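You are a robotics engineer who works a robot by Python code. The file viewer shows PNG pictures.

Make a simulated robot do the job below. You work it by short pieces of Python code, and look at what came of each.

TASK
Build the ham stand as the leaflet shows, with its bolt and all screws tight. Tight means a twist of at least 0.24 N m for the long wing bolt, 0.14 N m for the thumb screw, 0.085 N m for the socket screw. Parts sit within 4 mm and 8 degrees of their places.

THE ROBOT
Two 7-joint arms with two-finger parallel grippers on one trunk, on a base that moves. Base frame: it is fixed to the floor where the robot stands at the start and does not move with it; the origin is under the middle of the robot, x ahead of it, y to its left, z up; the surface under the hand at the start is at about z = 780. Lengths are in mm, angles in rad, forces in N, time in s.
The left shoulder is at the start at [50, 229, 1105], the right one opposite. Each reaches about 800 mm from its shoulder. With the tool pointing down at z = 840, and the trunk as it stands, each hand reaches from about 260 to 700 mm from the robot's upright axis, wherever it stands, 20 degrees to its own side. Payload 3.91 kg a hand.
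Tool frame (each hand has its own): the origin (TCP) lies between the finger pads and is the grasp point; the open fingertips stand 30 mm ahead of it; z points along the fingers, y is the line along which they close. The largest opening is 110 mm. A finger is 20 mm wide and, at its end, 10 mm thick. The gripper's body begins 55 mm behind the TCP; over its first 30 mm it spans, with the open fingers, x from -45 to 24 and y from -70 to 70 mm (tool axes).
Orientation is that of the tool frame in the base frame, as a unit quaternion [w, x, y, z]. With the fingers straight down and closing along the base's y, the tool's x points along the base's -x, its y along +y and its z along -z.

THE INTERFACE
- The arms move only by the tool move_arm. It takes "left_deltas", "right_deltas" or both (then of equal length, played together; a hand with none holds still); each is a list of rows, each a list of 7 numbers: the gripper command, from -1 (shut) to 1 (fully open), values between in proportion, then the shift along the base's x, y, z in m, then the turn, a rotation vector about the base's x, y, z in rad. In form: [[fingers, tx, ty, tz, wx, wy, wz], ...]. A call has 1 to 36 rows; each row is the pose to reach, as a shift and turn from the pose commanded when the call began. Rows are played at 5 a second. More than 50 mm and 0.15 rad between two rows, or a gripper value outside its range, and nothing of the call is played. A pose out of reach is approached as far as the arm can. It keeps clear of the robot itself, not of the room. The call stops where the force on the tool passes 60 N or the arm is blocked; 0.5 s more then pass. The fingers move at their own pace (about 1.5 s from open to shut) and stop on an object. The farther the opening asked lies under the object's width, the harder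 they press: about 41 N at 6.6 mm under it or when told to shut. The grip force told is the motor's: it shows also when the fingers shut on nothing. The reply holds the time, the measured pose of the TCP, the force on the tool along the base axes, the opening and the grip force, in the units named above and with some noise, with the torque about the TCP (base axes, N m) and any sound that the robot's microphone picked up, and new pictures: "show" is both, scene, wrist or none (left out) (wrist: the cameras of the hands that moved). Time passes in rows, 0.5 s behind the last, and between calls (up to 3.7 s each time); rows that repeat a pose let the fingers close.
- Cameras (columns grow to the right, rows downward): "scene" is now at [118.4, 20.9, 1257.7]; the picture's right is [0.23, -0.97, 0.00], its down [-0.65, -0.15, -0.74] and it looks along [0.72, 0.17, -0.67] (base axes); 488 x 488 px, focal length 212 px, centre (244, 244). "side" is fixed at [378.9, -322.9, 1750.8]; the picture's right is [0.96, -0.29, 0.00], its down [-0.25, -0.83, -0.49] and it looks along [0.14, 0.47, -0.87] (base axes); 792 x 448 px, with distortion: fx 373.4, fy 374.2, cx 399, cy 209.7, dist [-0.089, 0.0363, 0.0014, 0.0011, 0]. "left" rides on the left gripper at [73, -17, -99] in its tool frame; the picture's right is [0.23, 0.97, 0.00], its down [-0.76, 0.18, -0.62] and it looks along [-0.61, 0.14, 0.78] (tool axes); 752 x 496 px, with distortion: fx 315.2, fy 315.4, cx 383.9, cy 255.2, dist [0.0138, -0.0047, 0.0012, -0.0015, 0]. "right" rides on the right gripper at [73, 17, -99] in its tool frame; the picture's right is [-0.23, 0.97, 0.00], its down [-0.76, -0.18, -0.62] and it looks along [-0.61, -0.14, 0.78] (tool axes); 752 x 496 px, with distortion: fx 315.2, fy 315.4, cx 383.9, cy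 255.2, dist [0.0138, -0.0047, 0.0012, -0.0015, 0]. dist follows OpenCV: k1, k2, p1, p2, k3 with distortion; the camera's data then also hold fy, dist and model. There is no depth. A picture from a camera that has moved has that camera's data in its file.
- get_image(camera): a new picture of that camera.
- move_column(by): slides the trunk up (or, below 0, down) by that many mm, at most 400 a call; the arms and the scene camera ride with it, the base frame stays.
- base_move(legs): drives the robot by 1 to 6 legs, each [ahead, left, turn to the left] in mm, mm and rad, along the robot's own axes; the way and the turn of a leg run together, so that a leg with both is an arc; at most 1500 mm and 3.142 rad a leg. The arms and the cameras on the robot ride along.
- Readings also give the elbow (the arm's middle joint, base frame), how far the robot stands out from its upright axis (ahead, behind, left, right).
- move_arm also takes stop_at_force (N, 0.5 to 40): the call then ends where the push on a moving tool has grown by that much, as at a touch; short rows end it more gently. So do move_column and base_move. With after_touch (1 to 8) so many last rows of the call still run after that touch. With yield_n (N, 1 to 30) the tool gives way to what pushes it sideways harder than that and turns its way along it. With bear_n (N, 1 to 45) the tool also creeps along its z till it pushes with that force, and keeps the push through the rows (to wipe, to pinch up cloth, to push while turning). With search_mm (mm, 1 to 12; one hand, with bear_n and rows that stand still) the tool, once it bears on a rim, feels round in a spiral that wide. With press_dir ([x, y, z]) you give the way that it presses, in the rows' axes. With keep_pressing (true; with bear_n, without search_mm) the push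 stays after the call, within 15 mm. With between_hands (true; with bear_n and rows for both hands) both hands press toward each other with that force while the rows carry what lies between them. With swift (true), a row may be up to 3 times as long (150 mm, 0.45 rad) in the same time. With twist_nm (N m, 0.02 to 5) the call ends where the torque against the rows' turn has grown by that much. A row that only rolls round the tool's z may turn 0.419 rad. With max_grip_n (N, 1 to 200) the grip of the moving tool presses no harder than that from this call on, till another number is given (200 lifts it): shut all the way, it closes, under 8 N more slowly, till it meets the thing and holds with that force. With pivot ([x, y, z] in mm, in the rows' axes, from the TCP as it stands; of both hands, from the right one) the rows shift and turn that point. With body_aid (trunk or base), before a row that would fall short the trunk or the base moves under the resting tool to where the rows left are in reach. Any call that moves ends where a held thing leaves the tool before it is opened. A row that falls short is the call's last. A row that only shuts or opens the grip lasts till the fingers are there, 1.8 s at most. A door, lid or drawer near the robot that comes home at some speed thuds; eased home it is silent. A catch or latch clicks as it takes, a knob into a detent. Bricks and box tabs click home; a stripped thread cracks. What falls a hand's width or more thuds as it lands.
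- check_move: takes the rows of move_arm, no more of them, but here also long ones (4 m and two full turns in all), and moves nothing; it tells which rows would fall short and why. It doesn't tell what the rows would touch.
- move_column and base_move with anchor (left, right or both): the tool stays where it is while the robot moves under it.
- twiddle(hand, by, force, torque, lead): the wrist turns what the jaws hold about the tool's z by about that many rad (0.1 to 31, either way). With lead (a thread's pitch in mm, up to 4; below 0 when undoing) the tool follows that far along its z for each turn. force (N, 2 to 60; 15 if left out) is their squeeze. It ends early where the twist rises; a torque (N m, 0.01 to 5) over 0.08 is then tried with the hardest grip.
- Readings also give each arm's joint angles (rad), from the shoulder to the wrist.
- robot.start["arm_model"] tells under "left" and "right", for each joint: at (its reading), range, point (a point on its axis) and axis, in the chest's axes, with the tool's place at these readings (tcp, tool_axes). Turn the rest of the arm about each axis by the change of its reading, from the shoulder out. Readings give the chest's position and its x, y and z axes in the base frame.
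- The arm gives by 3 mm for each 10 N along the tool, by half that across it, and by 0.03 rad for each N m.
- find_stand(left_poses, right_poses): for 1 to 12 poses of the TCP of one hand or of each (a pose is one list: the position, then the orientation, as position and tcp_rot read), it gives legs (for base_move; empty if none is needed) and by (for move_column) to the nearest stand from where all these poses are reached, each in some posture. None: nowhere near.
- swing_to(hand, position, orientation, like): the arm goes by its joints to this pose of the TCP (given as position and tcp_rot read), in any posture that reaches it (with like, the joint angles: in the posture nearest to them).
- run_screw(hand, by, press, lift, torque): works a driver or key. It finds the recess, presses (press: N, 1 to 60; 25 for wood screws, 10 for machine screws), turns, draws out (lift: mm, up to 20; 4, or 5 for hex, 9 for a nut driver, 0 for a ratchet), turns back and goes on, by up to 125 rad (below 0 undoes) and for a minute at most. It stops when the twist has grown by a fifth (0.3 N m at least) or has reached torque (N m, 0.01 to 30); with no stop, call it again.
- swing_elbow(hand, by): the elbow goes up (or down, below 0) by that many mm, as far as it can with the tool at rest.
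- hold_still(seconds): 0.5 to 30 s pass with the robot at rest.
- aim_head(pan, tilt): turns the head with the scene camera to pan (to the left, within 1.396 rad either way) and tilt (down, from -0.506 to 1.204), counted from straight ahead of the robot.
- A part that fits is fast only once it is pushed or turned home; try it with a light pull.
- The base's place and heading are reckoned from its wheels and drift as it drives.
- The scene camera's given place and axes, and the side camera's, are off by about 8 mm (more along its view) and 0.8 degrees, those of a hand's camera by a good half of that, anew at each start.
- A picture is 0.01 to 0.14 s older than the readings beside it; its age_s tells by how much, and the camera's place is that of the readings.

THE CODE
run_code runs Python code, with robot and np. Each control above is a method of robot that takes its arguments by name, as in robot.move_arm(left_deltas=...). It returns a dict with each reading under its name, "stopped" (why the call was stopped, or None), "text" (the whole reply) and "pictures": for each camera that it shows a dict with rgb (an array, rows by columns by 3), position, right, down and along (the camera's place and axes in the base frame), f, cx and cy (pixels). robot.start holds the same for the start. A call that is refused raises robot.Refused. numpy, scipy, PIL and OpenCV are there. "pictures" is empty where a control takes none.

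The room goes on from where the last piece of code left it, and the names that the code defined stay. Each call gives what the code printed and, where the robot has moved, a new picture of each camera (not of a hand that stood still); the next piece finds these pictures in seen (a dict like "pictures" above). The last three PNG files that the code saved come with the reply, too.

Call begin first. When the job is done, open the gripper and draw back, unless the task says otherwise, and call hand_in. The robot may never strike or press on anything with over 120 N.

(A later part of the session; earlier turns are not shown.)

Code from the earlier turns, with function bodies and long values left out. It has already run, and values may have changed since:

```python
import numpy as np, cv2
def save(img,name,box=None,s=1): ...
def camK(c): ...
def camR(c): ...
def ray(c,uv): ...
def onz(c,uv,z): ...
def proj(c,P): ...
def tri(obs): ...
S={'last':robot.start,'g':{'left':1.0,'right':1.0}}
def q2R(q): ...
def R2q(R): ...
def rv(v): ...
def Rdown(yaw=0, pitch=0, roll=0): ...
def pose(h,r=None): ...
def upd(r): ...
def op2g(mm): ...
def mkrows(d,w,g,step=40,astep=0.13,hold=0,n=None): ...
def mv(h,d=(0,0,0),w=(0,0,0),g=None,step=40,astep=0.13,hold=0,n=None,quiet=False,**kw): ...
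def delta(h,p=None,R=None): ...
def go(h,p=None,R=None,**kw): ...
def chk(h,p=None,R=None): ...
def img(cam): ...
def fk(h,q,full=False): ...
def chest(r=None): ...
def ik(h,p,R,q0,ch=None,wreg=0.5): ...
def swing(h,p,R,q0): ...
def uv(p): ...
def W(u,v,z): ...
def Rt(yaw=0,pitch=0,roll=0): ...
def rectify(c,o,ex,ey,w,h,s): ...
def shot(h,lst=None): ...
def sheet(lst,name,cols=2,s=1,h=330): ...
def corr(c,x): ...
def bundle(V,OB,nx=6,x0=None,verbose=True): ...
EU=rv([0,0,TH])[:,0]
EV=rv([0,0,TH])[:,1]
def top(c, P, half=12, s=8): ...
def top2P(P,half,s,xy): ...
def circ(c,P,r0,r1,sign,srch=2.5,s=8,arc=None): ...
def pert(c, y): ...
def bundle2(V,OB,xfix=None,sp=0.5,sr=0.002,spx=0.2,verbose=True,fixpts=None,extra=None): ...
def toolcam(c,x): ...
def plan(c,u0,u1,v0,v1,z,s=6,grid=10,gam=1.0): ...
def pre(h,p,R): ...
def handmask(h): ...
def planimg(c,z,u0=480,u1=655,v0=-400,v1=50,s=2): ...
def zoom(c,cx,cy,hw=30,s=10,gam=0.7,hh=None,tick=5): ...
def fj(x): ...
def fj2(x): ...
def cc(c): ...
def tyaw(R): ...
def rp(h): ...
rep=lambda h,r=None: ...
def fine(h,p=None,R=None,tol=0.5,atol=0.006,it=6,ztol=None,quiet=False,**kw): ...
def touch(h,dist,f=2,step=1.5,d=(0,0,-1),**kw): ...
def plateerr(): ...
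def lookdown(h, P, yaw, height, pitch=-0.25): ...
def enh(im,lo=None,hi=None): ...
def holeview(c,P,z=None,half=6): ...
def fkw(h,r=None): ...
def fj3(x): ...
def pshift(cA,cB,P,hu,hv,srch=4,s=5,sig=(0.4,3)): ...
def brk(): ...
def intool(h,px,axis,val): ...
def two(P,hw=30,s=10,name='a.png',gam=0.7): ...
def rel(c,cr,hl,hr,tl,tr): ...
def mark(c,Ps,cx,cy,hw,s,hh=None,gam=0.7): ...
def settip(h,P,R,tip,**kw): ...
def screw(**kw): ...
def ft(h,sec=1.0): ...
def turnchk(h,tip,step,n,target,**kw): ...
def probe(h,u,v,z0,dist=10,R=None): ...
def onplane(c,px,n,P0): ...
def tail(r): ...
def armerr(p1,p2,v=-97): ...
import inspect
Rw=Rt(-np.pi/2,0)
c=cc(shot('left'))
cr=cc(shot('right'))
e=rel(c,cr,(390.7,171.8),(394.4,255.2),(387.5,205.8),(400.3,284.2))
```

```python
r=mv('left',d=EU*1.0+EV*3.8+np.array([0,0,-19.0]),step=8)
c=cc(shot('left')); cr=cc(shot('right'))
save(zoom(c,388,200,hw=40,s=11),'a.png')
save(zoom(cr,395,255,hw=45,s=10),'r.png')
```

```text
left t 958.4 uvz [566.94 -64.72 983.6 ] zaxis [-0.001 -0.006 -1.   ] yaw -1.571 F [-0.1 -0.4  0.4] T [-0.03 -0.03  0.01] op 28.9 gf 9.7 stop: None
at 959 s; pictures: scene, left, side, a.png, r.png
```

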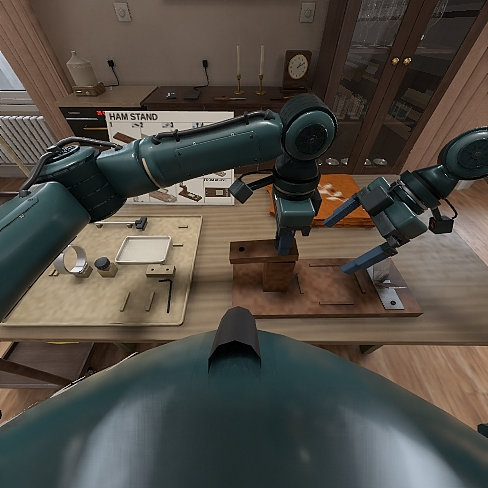

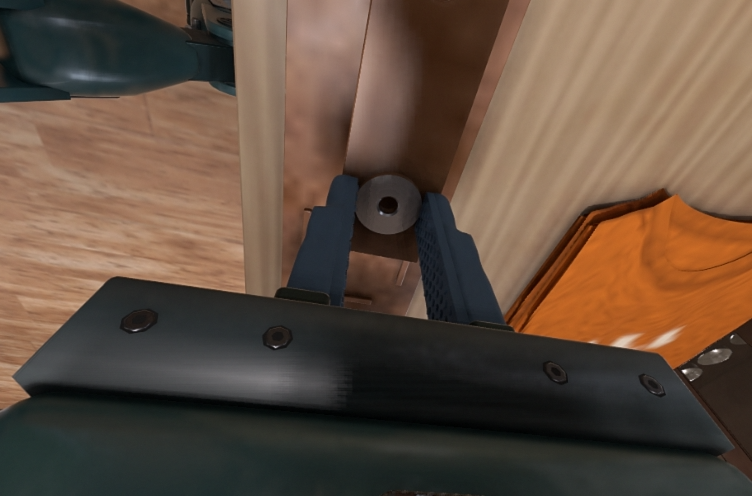

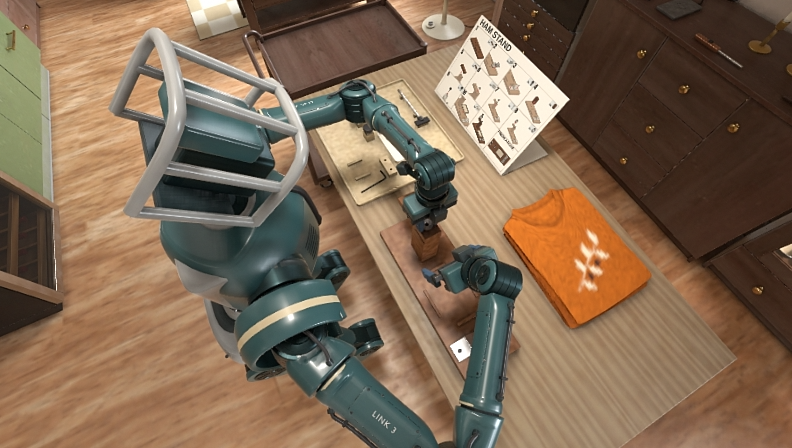

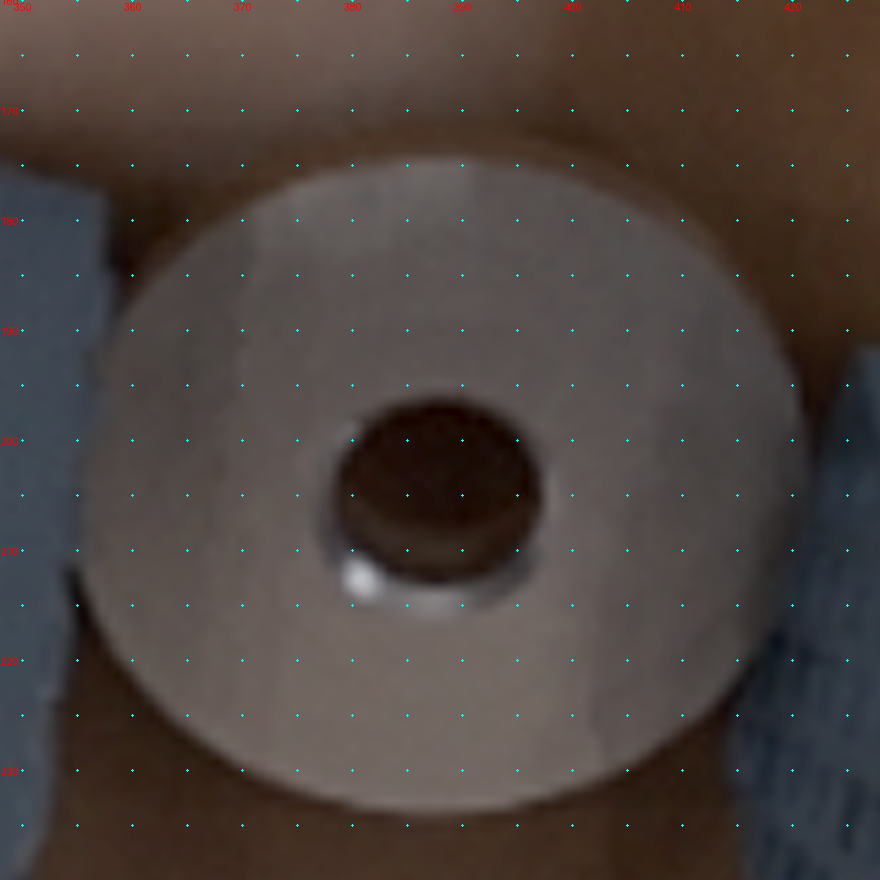

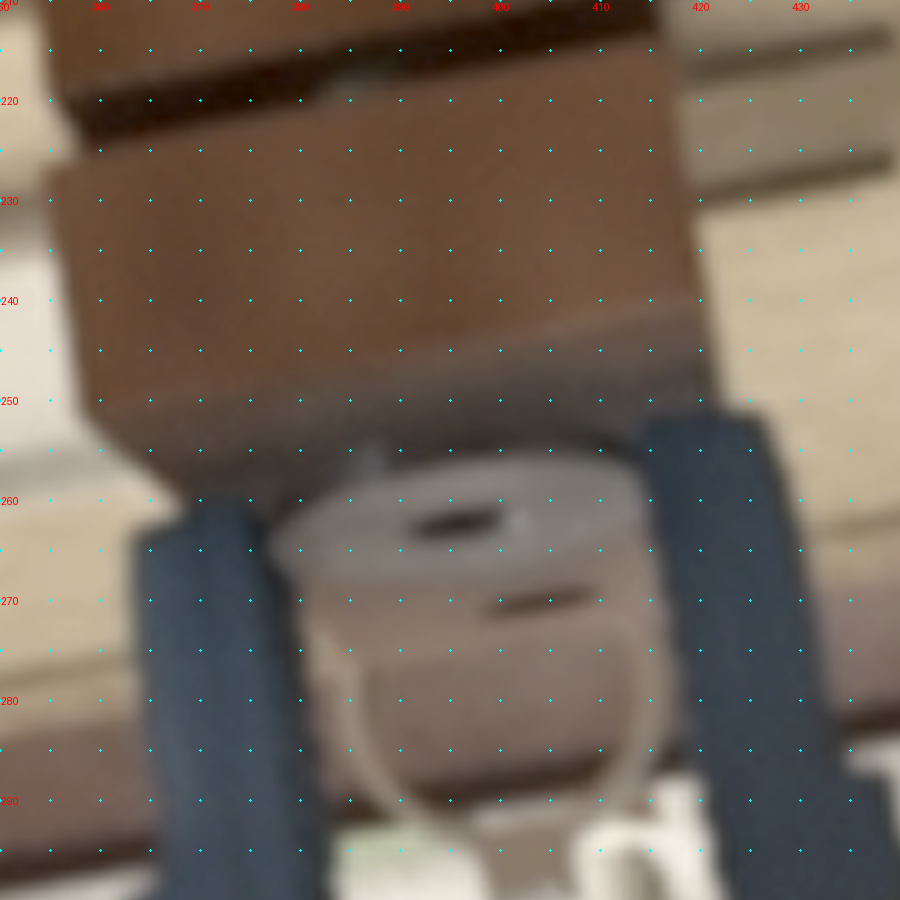

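```python
e=rel(c,cr,(388.5,199.6),(394.4,255.2),(387.3,205.8),(395.7,262.4))
r=touch('left',14,f=2,step=1.0)
c=cc(shot('left')); cr=cc(shot('right'))
save(zoom(c,388,200,hw=40,s=11),'a.png')
save(zoom(cr,395,245,hw=45,s=10),'r.png')
```

```text
hole [567.285 -64.609 949.385] [0.45, 0.45] tip [566.874 -64.622 955.459] [0.19, 0.19] tip-hole [-0.411 -0.014  6.074]
left t 961.3 uvz [566.35 -65.11 978.1 ] zaxis [ 0.002 -0.006 -1.   ] yaw -1.568 F [ 0.9 -0.4  0.2] T [0.01 0.01 0.  ] op 29.0 gf 10.2 stop: stopped in row 7 (left hand): the force on the tool changed by as much as was asked; the commanded pose now lies on the row's line, as far along as the tool got
at 962 s; pictures: scene, left, side, a.png, r.png
```

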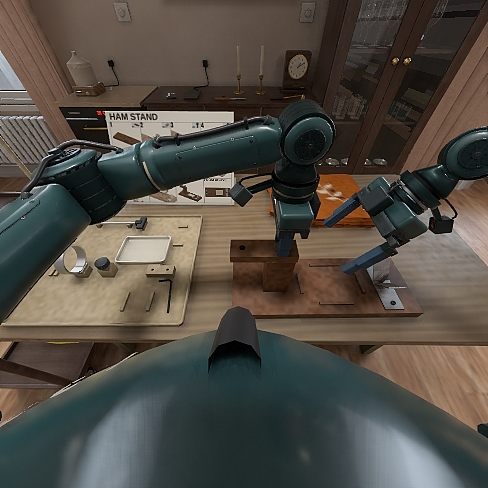

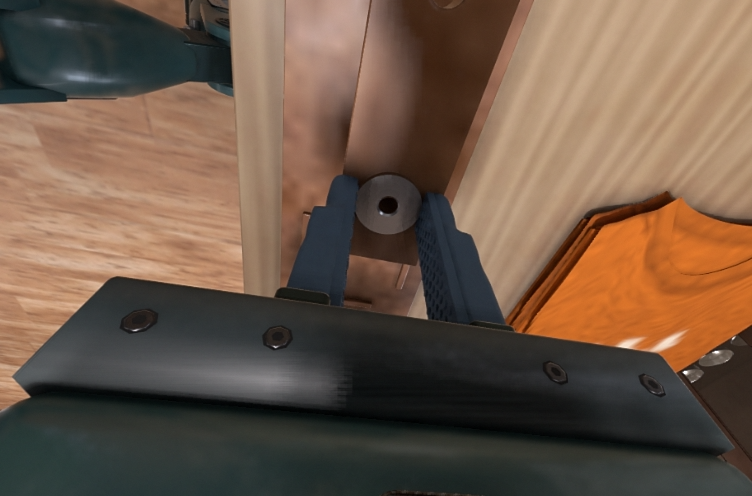

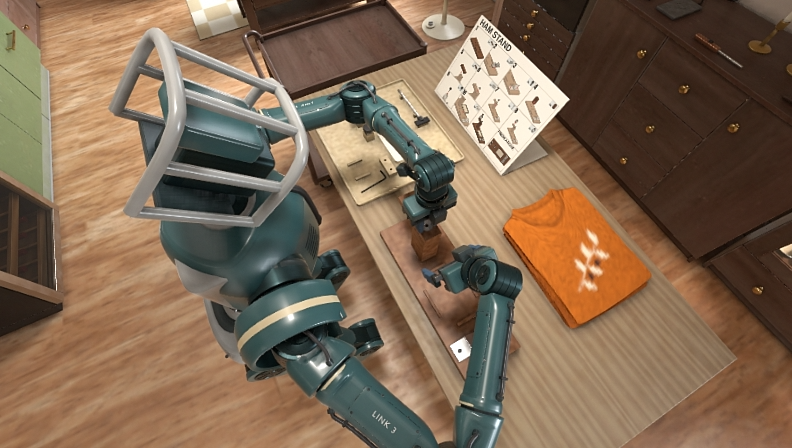

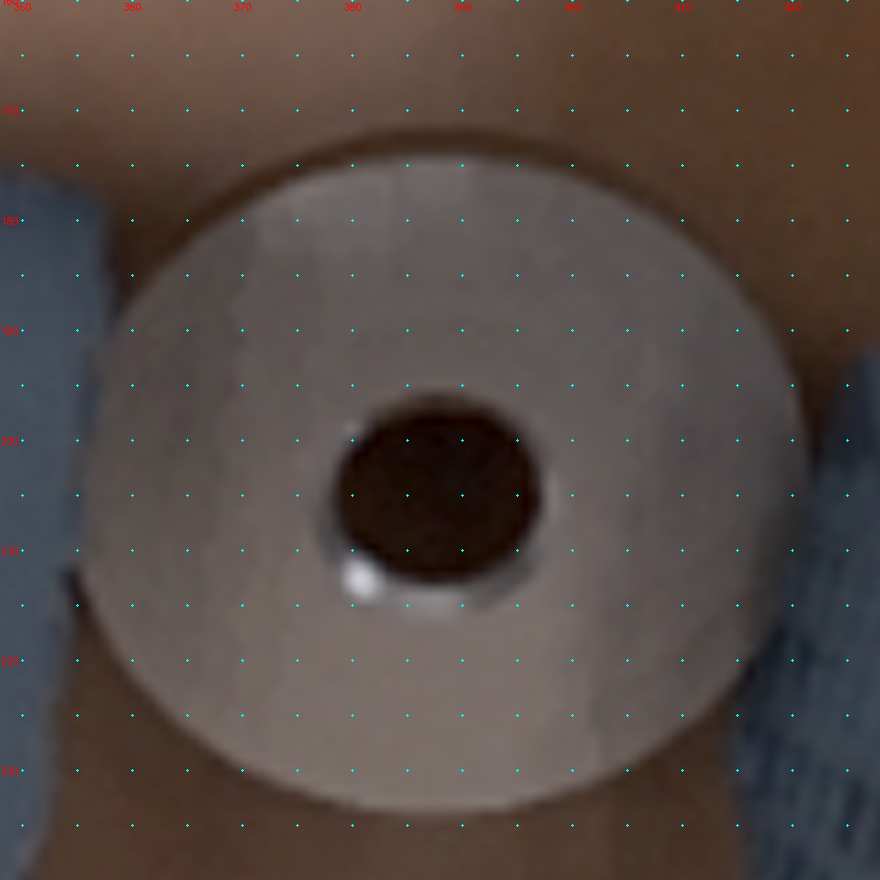

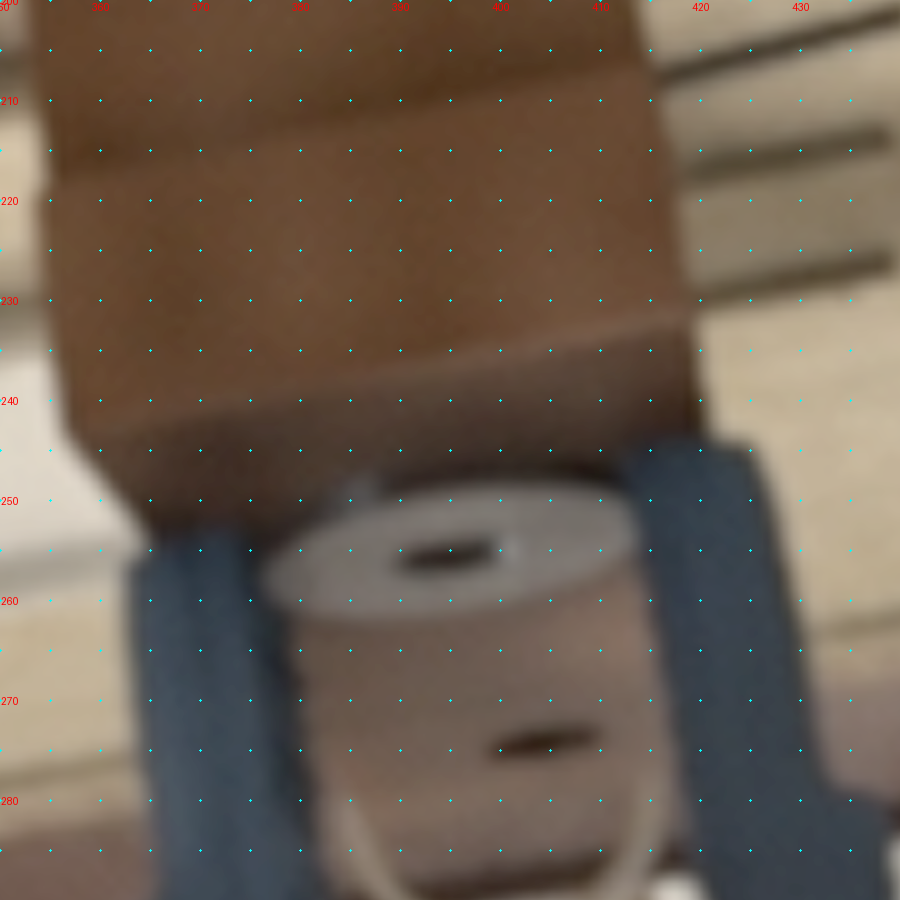

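```python
print('earlier hole',intool('left',(386,228.7),2,15),'end',intool('left',(328,274),2,15),intool('left',(418,287.5),2,15))
print('washer',intool('left',(387.3,205.8),2,28))
save(plan(c,535,600,-110,-40,948,s=12,gam=0.7),'a.png')
save(zoom(c,385,225,hw=45,s=10),'b.png')
```

```text
earlier hole [-2.033 -0.575 15.   ] end [-32.917 -21.858  15.   ] [-32.605  22.457  15.   ]
washer [ 1.711 -0.655 28.   ]
at 962 s; pictures: a.png, b.png
```

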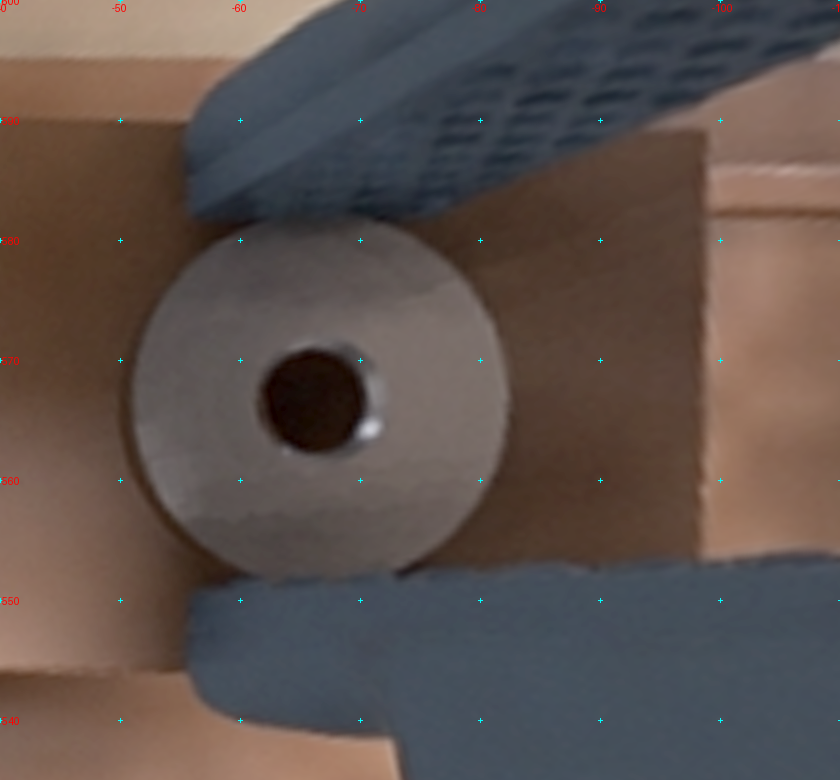

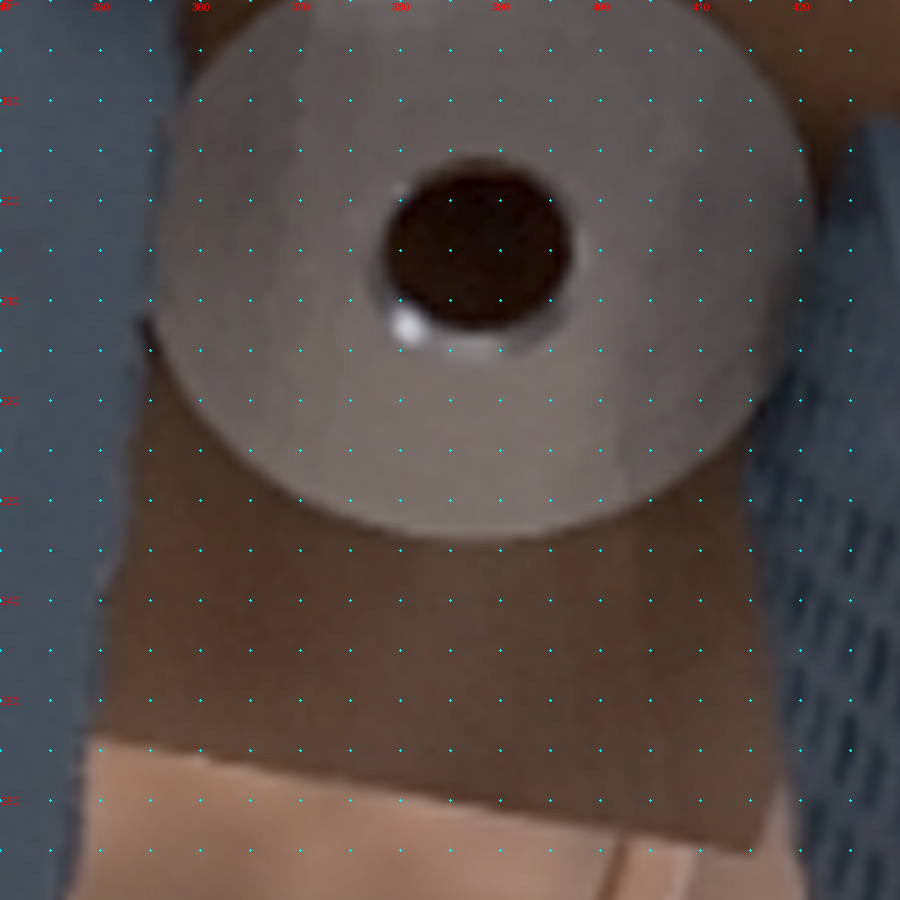

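```python
def washview():
    global c
    c=cc(shot('left'))
    p,R=pose('left')[:2]
    zt=p[2]-30
    save(plan(c,535,600,-110,-40,zt,s=12,gam=0.7),'a.png')
r=mv('left',d=EV*-1.8+np.array([0,0,0.3]),n=2)
washview()
```

```text
left t 963.0 uvz [567.33 -66.84 978.  ] zaxis [ 0.002 -0.006 -1.   ] yaw -1.568 F [-0.1 -0.5 -0.4] T [-0.04 -0.05 -0.03] op 29.0 gf 10.4 stop: None
at 964 s; pictures: scene, side, a.png
```

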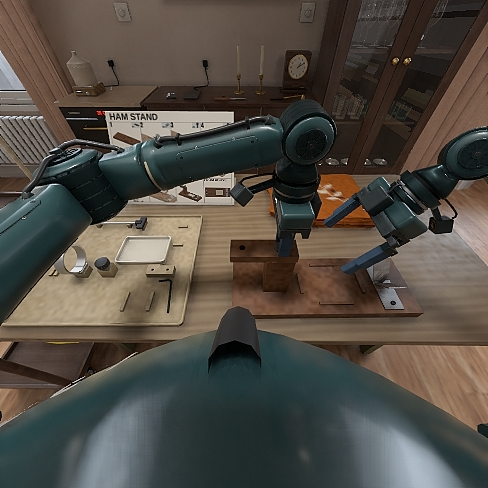

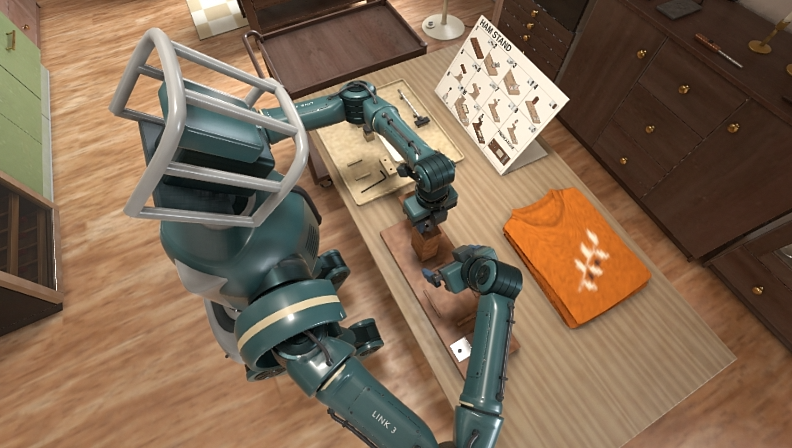

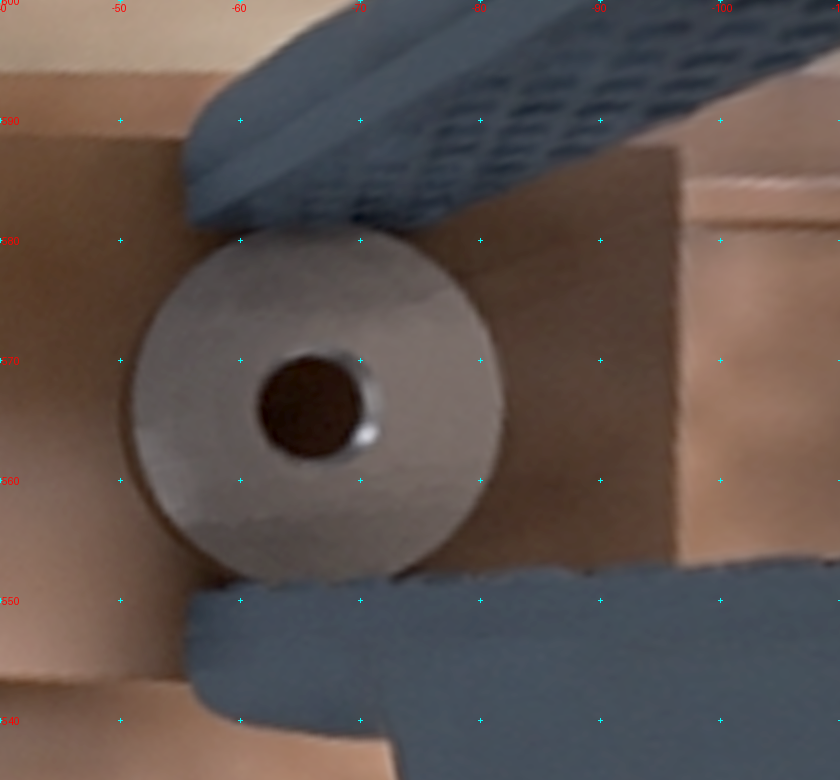

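```python
r=mv('left',g=op2g(40),hold=5)
r=mv('left',d=(0,0,8),step=1.5)
r=mv('left',d=(0,0,25),step=10)
c=cc(shot('left')); cr=cc(shot('right'))
save(plan(c,535,600,-110,-40,948,s=12,gam=0.7),'a.png')
save(zoom(cr,395,245,hw=45,s=10),'r.png')
```

```text
left t 965.1 uvz [567.21 -66.92 978.1 ] zaxis [ 0.002 -0.006 -1.   ] yaw -1.571 F [ 0.2 -1.   0.1] T [0.03 0.03 0.  ] op 40.2 gf 0.2 stop: None 
left t 966.5 uvz [566.49 -65.45 986.3 ] zaxis [ 0.002 -0.006 -1.   ] yaw -1.571 F [-0.3 -0.  -0.3] T [ 0.    0.02 -0.02] op 40.2 gf 0.0 stop: None 
left t 967.5 uvz [ 567.4   -68.49 1012.2 ] zaxis [ 0.002 -0.006 -1.   ] yaw -1.571 F [ 0.6 -1.   0.2] T [-0.01  0.01 -0.04] op 40.2 gf 0.0 stop: None
at 969 s; pictures: scene, left, side, a.png, r.png
```

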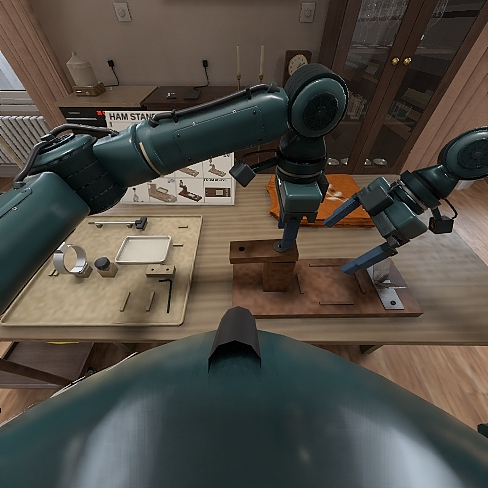

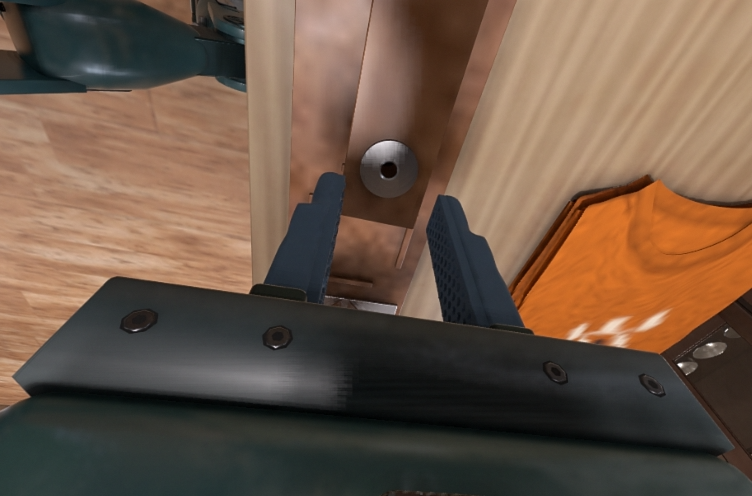

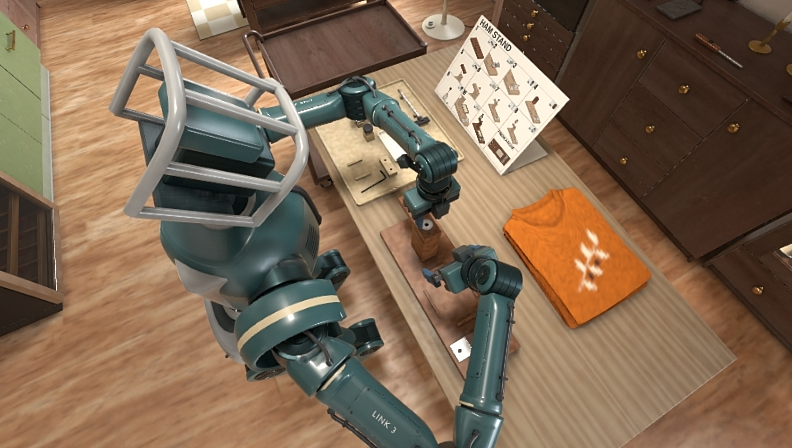

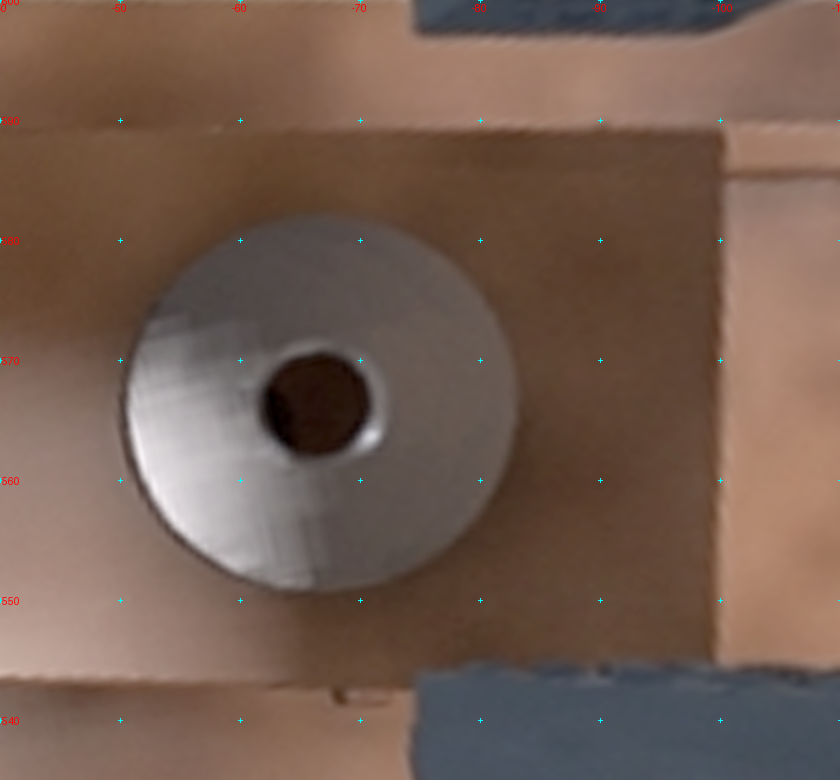

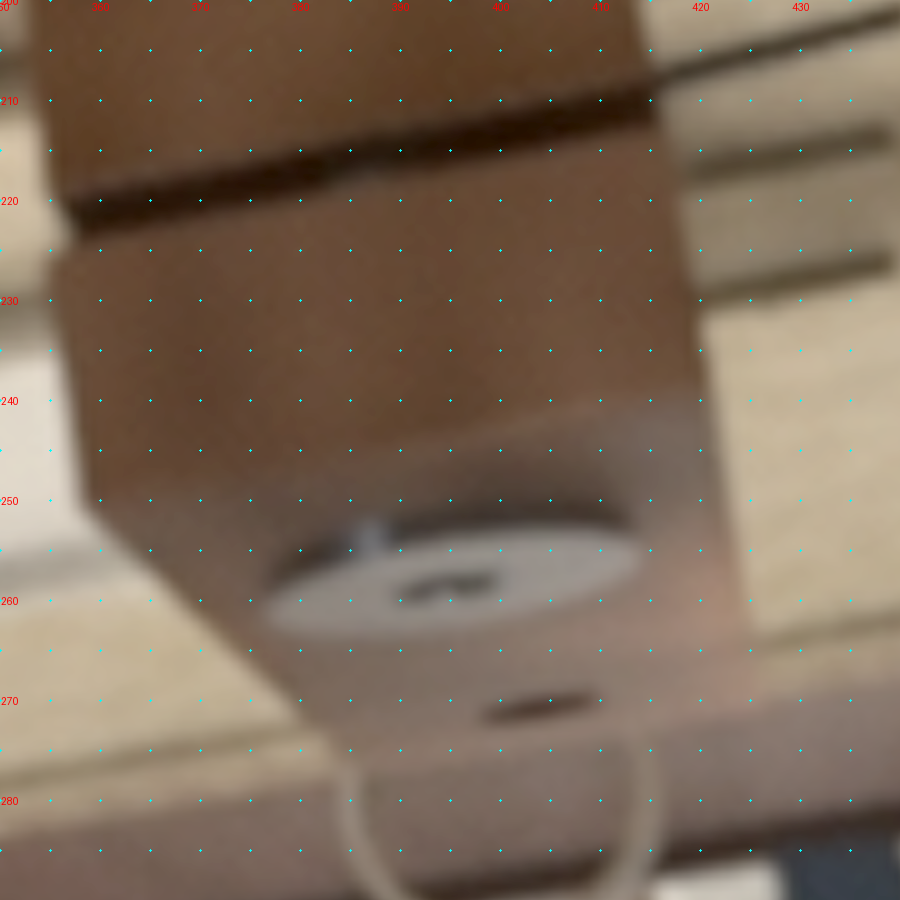

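```python
Rb=Rt(-np.pi/2,0)
r=go('left',W(680,200,1020),Rb,max_grip_n=200)
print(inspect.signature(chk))
for p in [W(800,425,900),W(800,425,825)]:
    print(chk('left',p,Rb))
```

```text
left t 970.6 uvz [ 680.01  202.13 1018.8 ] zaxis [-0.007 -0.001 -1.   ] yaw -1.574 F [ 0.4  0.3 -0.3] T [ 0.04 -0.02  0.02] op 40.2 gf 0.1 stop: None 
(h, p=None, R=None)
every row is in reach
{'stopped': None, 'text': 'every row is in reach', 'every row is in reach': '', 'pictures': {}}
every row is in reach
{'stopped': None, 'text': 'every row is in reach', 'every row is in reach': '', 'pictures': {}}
at 971 s; pictures: scene, left, side
```

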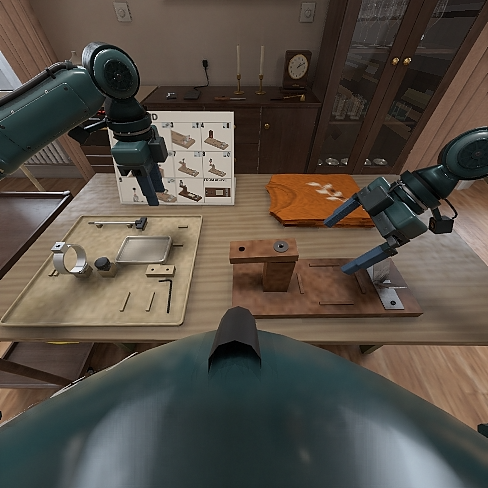

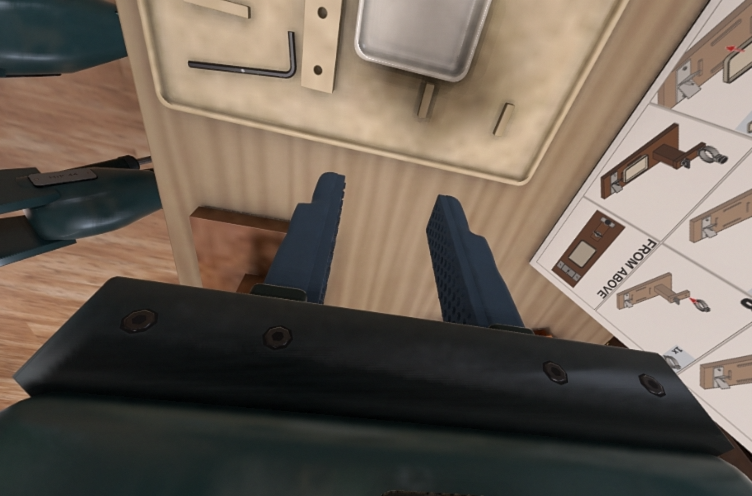

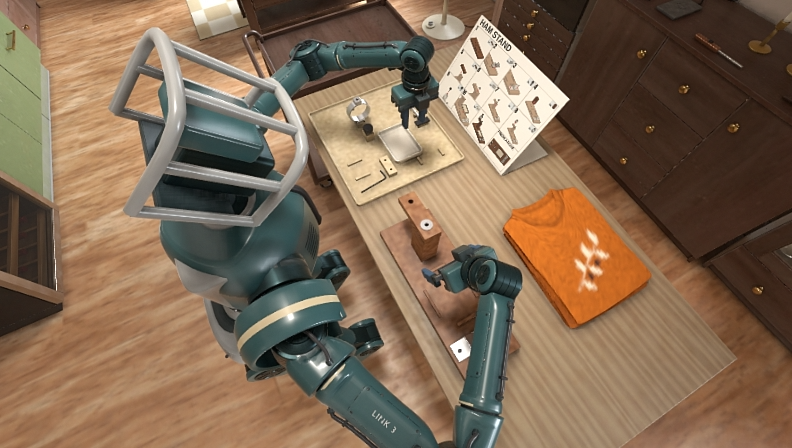

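```python
r=go('left',W(780,400,960),Rb,g=op2g(40))
r=go('left',W(798,425,885),Rb)
c=cc(shot('left'))
save(plan(c,760,840,315,525,803,s=5),'a.png')
print(S['last'].get('left_joints'), [k for k in S['last'].keys()])
```

```text
left t 972.4 uvz [780.65 400.08 958.2 ] zaxis [ 0.002  0.001 -1.   ] yaw -1.574 F [0.2 0.5 0.1] T [ 0.02 -0.01  0.  ] op 40.2 gf 0.1 stop: None 
left t 973.3 uvz [798.28 425.69 887.5 ] zaxis [ 0.  0. -1.] yaw -1.574 F [ 0.2 -0.   0. ] T [ 0.05 -0.02  0.03] op 40.2 gf 0.1 stop: None 
None ['stopped', 'text', 't', 'left_position', 'left_tcp_rot', 'left_ft_force', 'left_mean force', 'left_wrist_torque', 'left_opening', 'left_gripper_force', 'left_joint angles', 'left_elbow', 'right_position', 'right_tcp_rot', 'right_ft_force', 'right_mean force', 'right_wrist_torque', 'right_opening', 'right_gripper_force', 'right_joint angles', 'right_elbow', 'trunk travel left (down, up)', 'robot x, y, heading', 'stands out', 'chest position', 'chest axes', 'head pan, tilt', 'pictures']
at 974 s; pictures: scene, left, side, a.png
```

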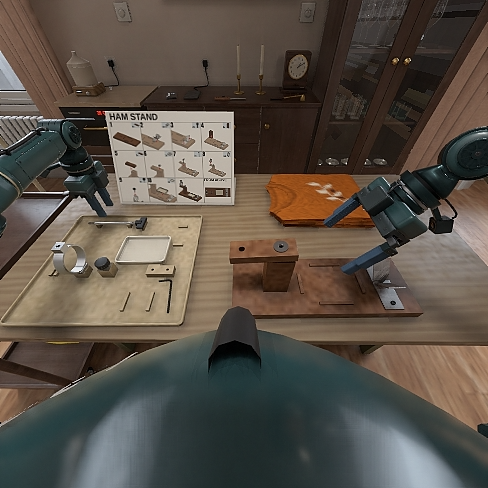

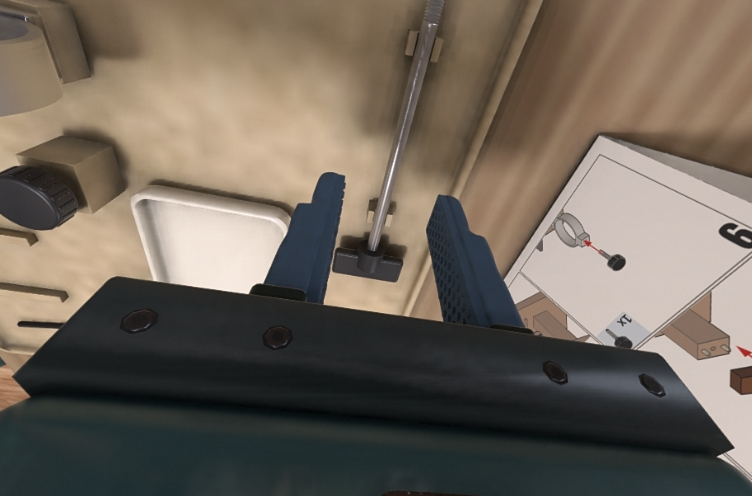

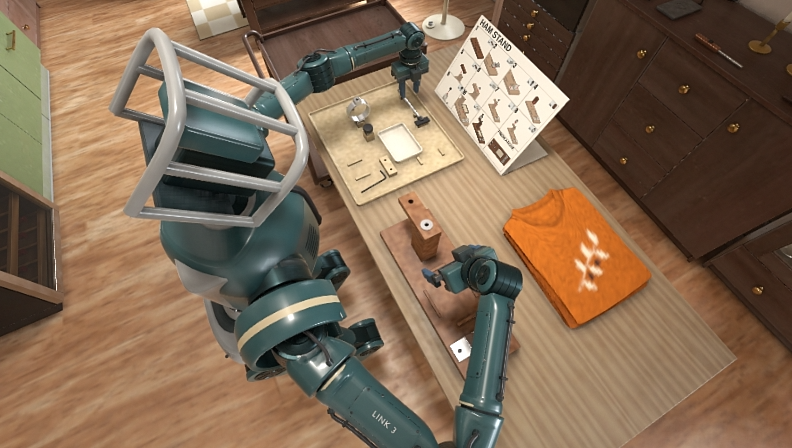

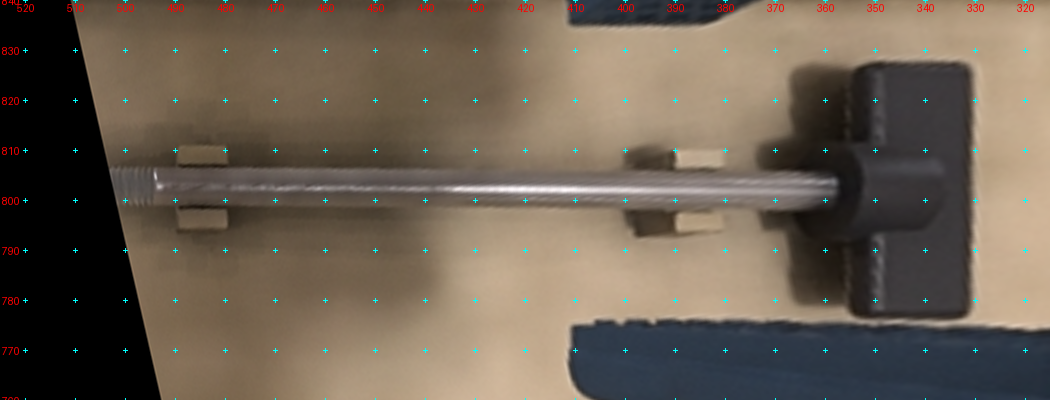

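```python
Rb=Rt(-np.pi/2-0.008,0)
r=go('left',W(802.5,425,845),Rb,g=op2g(28))
r=fine('left',W(802.5,425,840),Rb,tol=1.0,it=3)
r=go('left',W(802.5,425,820.5),Rb,stop_at_force=5)
c=cc(shot('left'))
save(zoom(c,388,215,hw=80,s=5),'a.png')
print(S['last']['left_joint angles'])
```

```text
left t 974.5 uvz [800.93 423.11 845.  ] zaxis [ 0.     0.003 -1.   ] yaw -1.581 F [-0.7 -0.2 -0.1] T [ 0.01 -0.02 -0.01] op 28.0 gf 0.0 stop: None 
left t 975.3 uvz [802.89 425.78 839.4 ] zaxis [ 0.     0.003 -1.   ] yaw -1.581 F [0.6 0.8 0.2] T [-0.   -0.02 -0.01] op 28.0 gf 0.1 stop: None 
left t 976.5 uvz [802.28 424.78 820.4 ] zaxis [-0.001 -0.006 -1.   ] yaw -1.578 F [ 1.   0.1 -0.5] T [-0.01 -0.02 -0.01] op 28.0 gf 0.1 stop: None 
[1.309, 0.452, -1.201, 0.302, 1.265, -1.421, -1.735]
at 977 s; pictures: scene, left, side, a.png
```

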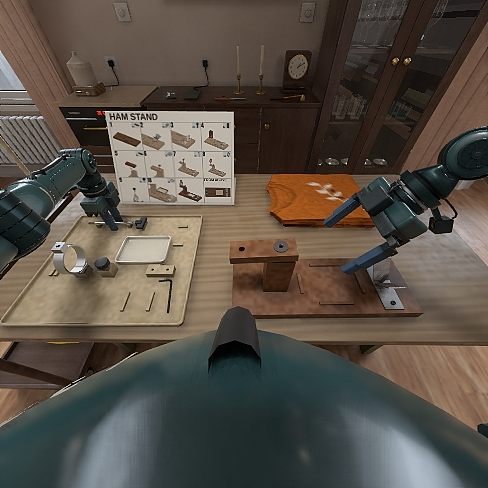

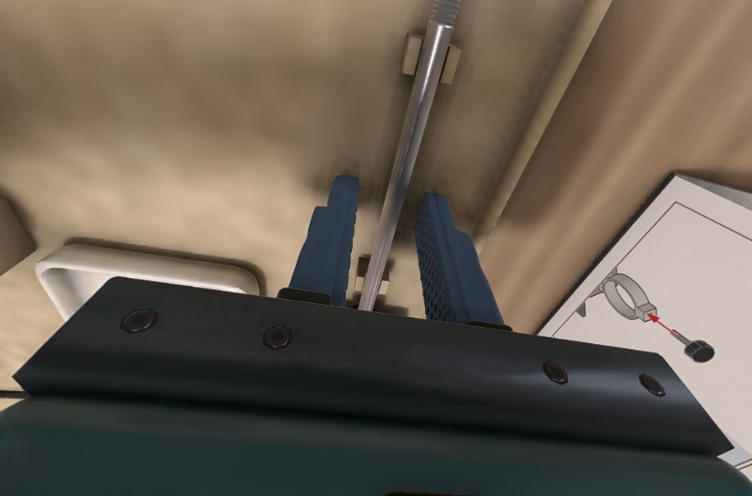

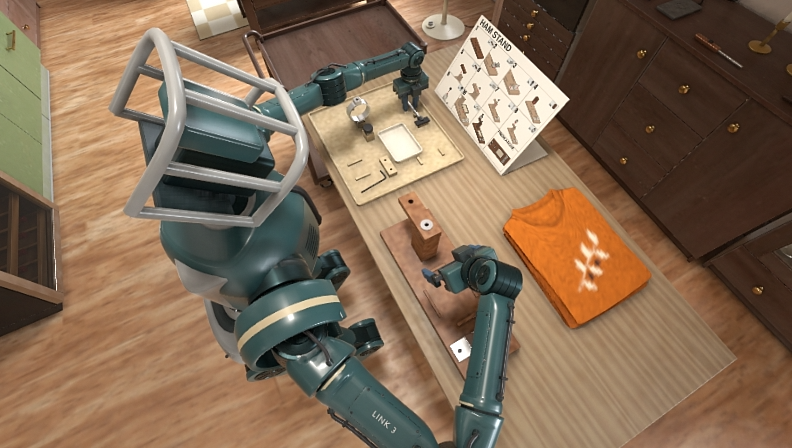

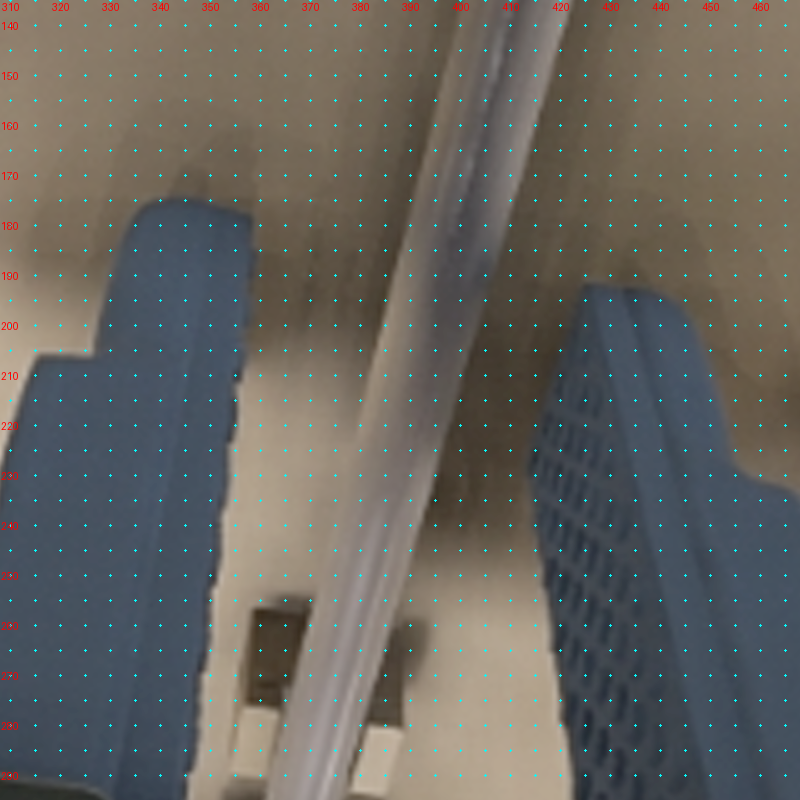

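```python
r=mv('left',g=-1,hold=7)
r=mv('left',d=(0,0,25),step=5,stop_at_force=10)
c=cc(shot('left'))
for px in [(446,10),(411,140),(388,220),(370,285)]:
    print(intool('left',px,2,17.5))
```

```text
left t 979.2 uvz [802.44 425.05 820.7 ] zaxis [-0.001 -0.006 -1.   ] yaw -1.577 F [ 1.6  0.6 -0.8] T [-0.   -0.01  0.01] op 6.3 gf 40.8 stop: None 
left t 980.6 uvz [802.93 424.95 846.3 ] zaxis [-0.002 -0.004 -1.   ] yaw -1.578 F [-0.3 -0.5 -0.9] T [0.05 0.02 0.01] op 6.3 gf 41.8 stop: None 
[73.001  0.33  17.5  ]
[35.441  0.294 17.5  ]
[ 0.853 -0.318 17.5  ]
[-38.236  -0.651  17.5  ]
at 981 s; pictures: scene, left, side
```

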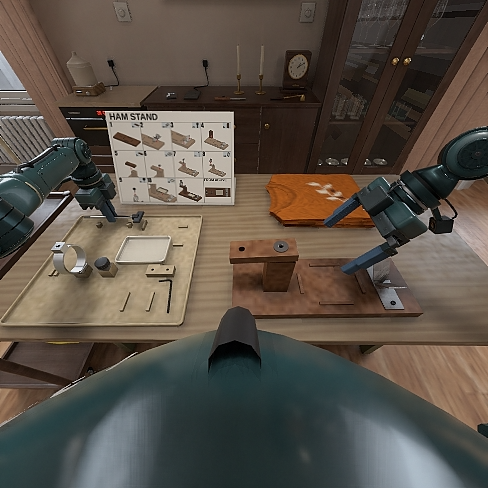

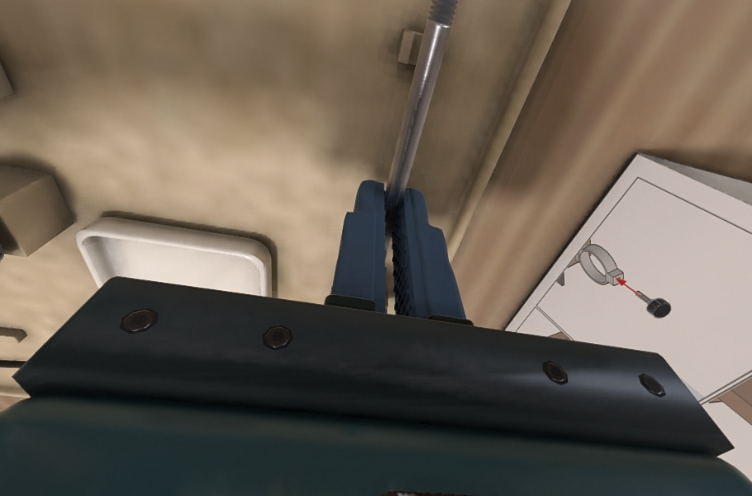

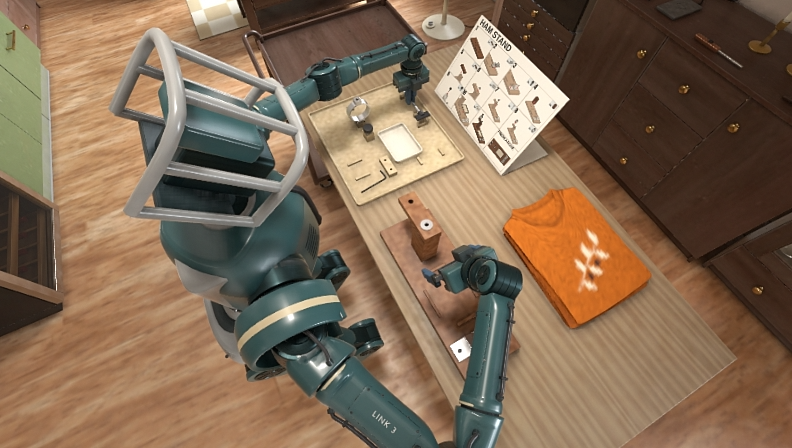

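```python
r=go('left',W(770,400,930),Rb,step=30)
r=go('left',W(720,300,980),Rb,step=30)
print(S['last']['trunk travel left (down, up)'],S['last']['chest position'])
r=robot.move_column(by=140); upd(r)
rp('left');rp('right')
print(S['last']['trunk travel left (down, up)'],S['last']['chest position'])
print(S['last']['left_joint angles'],S['last']['right_joint angles'])
print(pre('left',W(650,100,1060),Rt(-0.5,np.pi/2)))
print(pre('right',W(665,92,1170),Rt(1.07,0)))
print(pre('right',W(567,-67,1150),Rt(1.07,0)))
```

```text
left t 982.4 uvz [768.68 400.47 931.  ] zaxis [-0.002 -0.004 -1.   ] yaw -1.577 F [ 0.4 -0.9  0. ] T [0.05 0.03 0.01] op 6.3 gf 40.7 stop: None 
left t 983.9 uvz [721.22 301.22 980.1 ] zaxis [ 0.002  0.001 -1.   ] yaw -1.578 F [-0.4 -0.7 -1.1] T [ 0.03 -0.01  0.  ] op 6.3 gf 41.3 stop: None 
[-349.0, 154.0] [172.0, 53.8, 1133.5]
left t 986.1 uvz [ 723.12  301.04 1120.1 ] zaxis [ 0.002  0.001 -1.   ] yaw -1.578 F [ 0.   0.  -0.2] T [ 0.03  0.01 -0.04] op 6.3 gf 40.8 stop: None 
right t 986.1 uvz [ 561.2  -183.65 1123.8 ] zaxis [-0.002  0.561 -0.828] yaw 1.570 F [-0.5 -0.3  0.9] T [-0.01  0.01  0.02] op 110.0 gf 0.1 stop: None 
[-489.0, 14.0] [172.7, 53.7, 1268.7]
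[1.408, 0.773, -1.175, 1.395, 1.4, -1.826, -0.988] [1.372, 1.223, -1.297, 2.079, 1.965, -1.241, -0.784]
(array([-0.167, -0.081, -0.136,  2.131,  0.725, -0.565, -0.751]), np.float64(0.0032349466989616015))
(array([ 1.788, -0.068, -1.586,  1.102,  1.777, -1.642,  0.092]), np.float64(0.003035345205795012))
(array([ 1.752,  0.544, -1.54 ,  1.947,  1.76 , -1.629,  0.327]), np.float64(0.0018165108701934938))
at 986 s; pictures: scene, right, left, side
```

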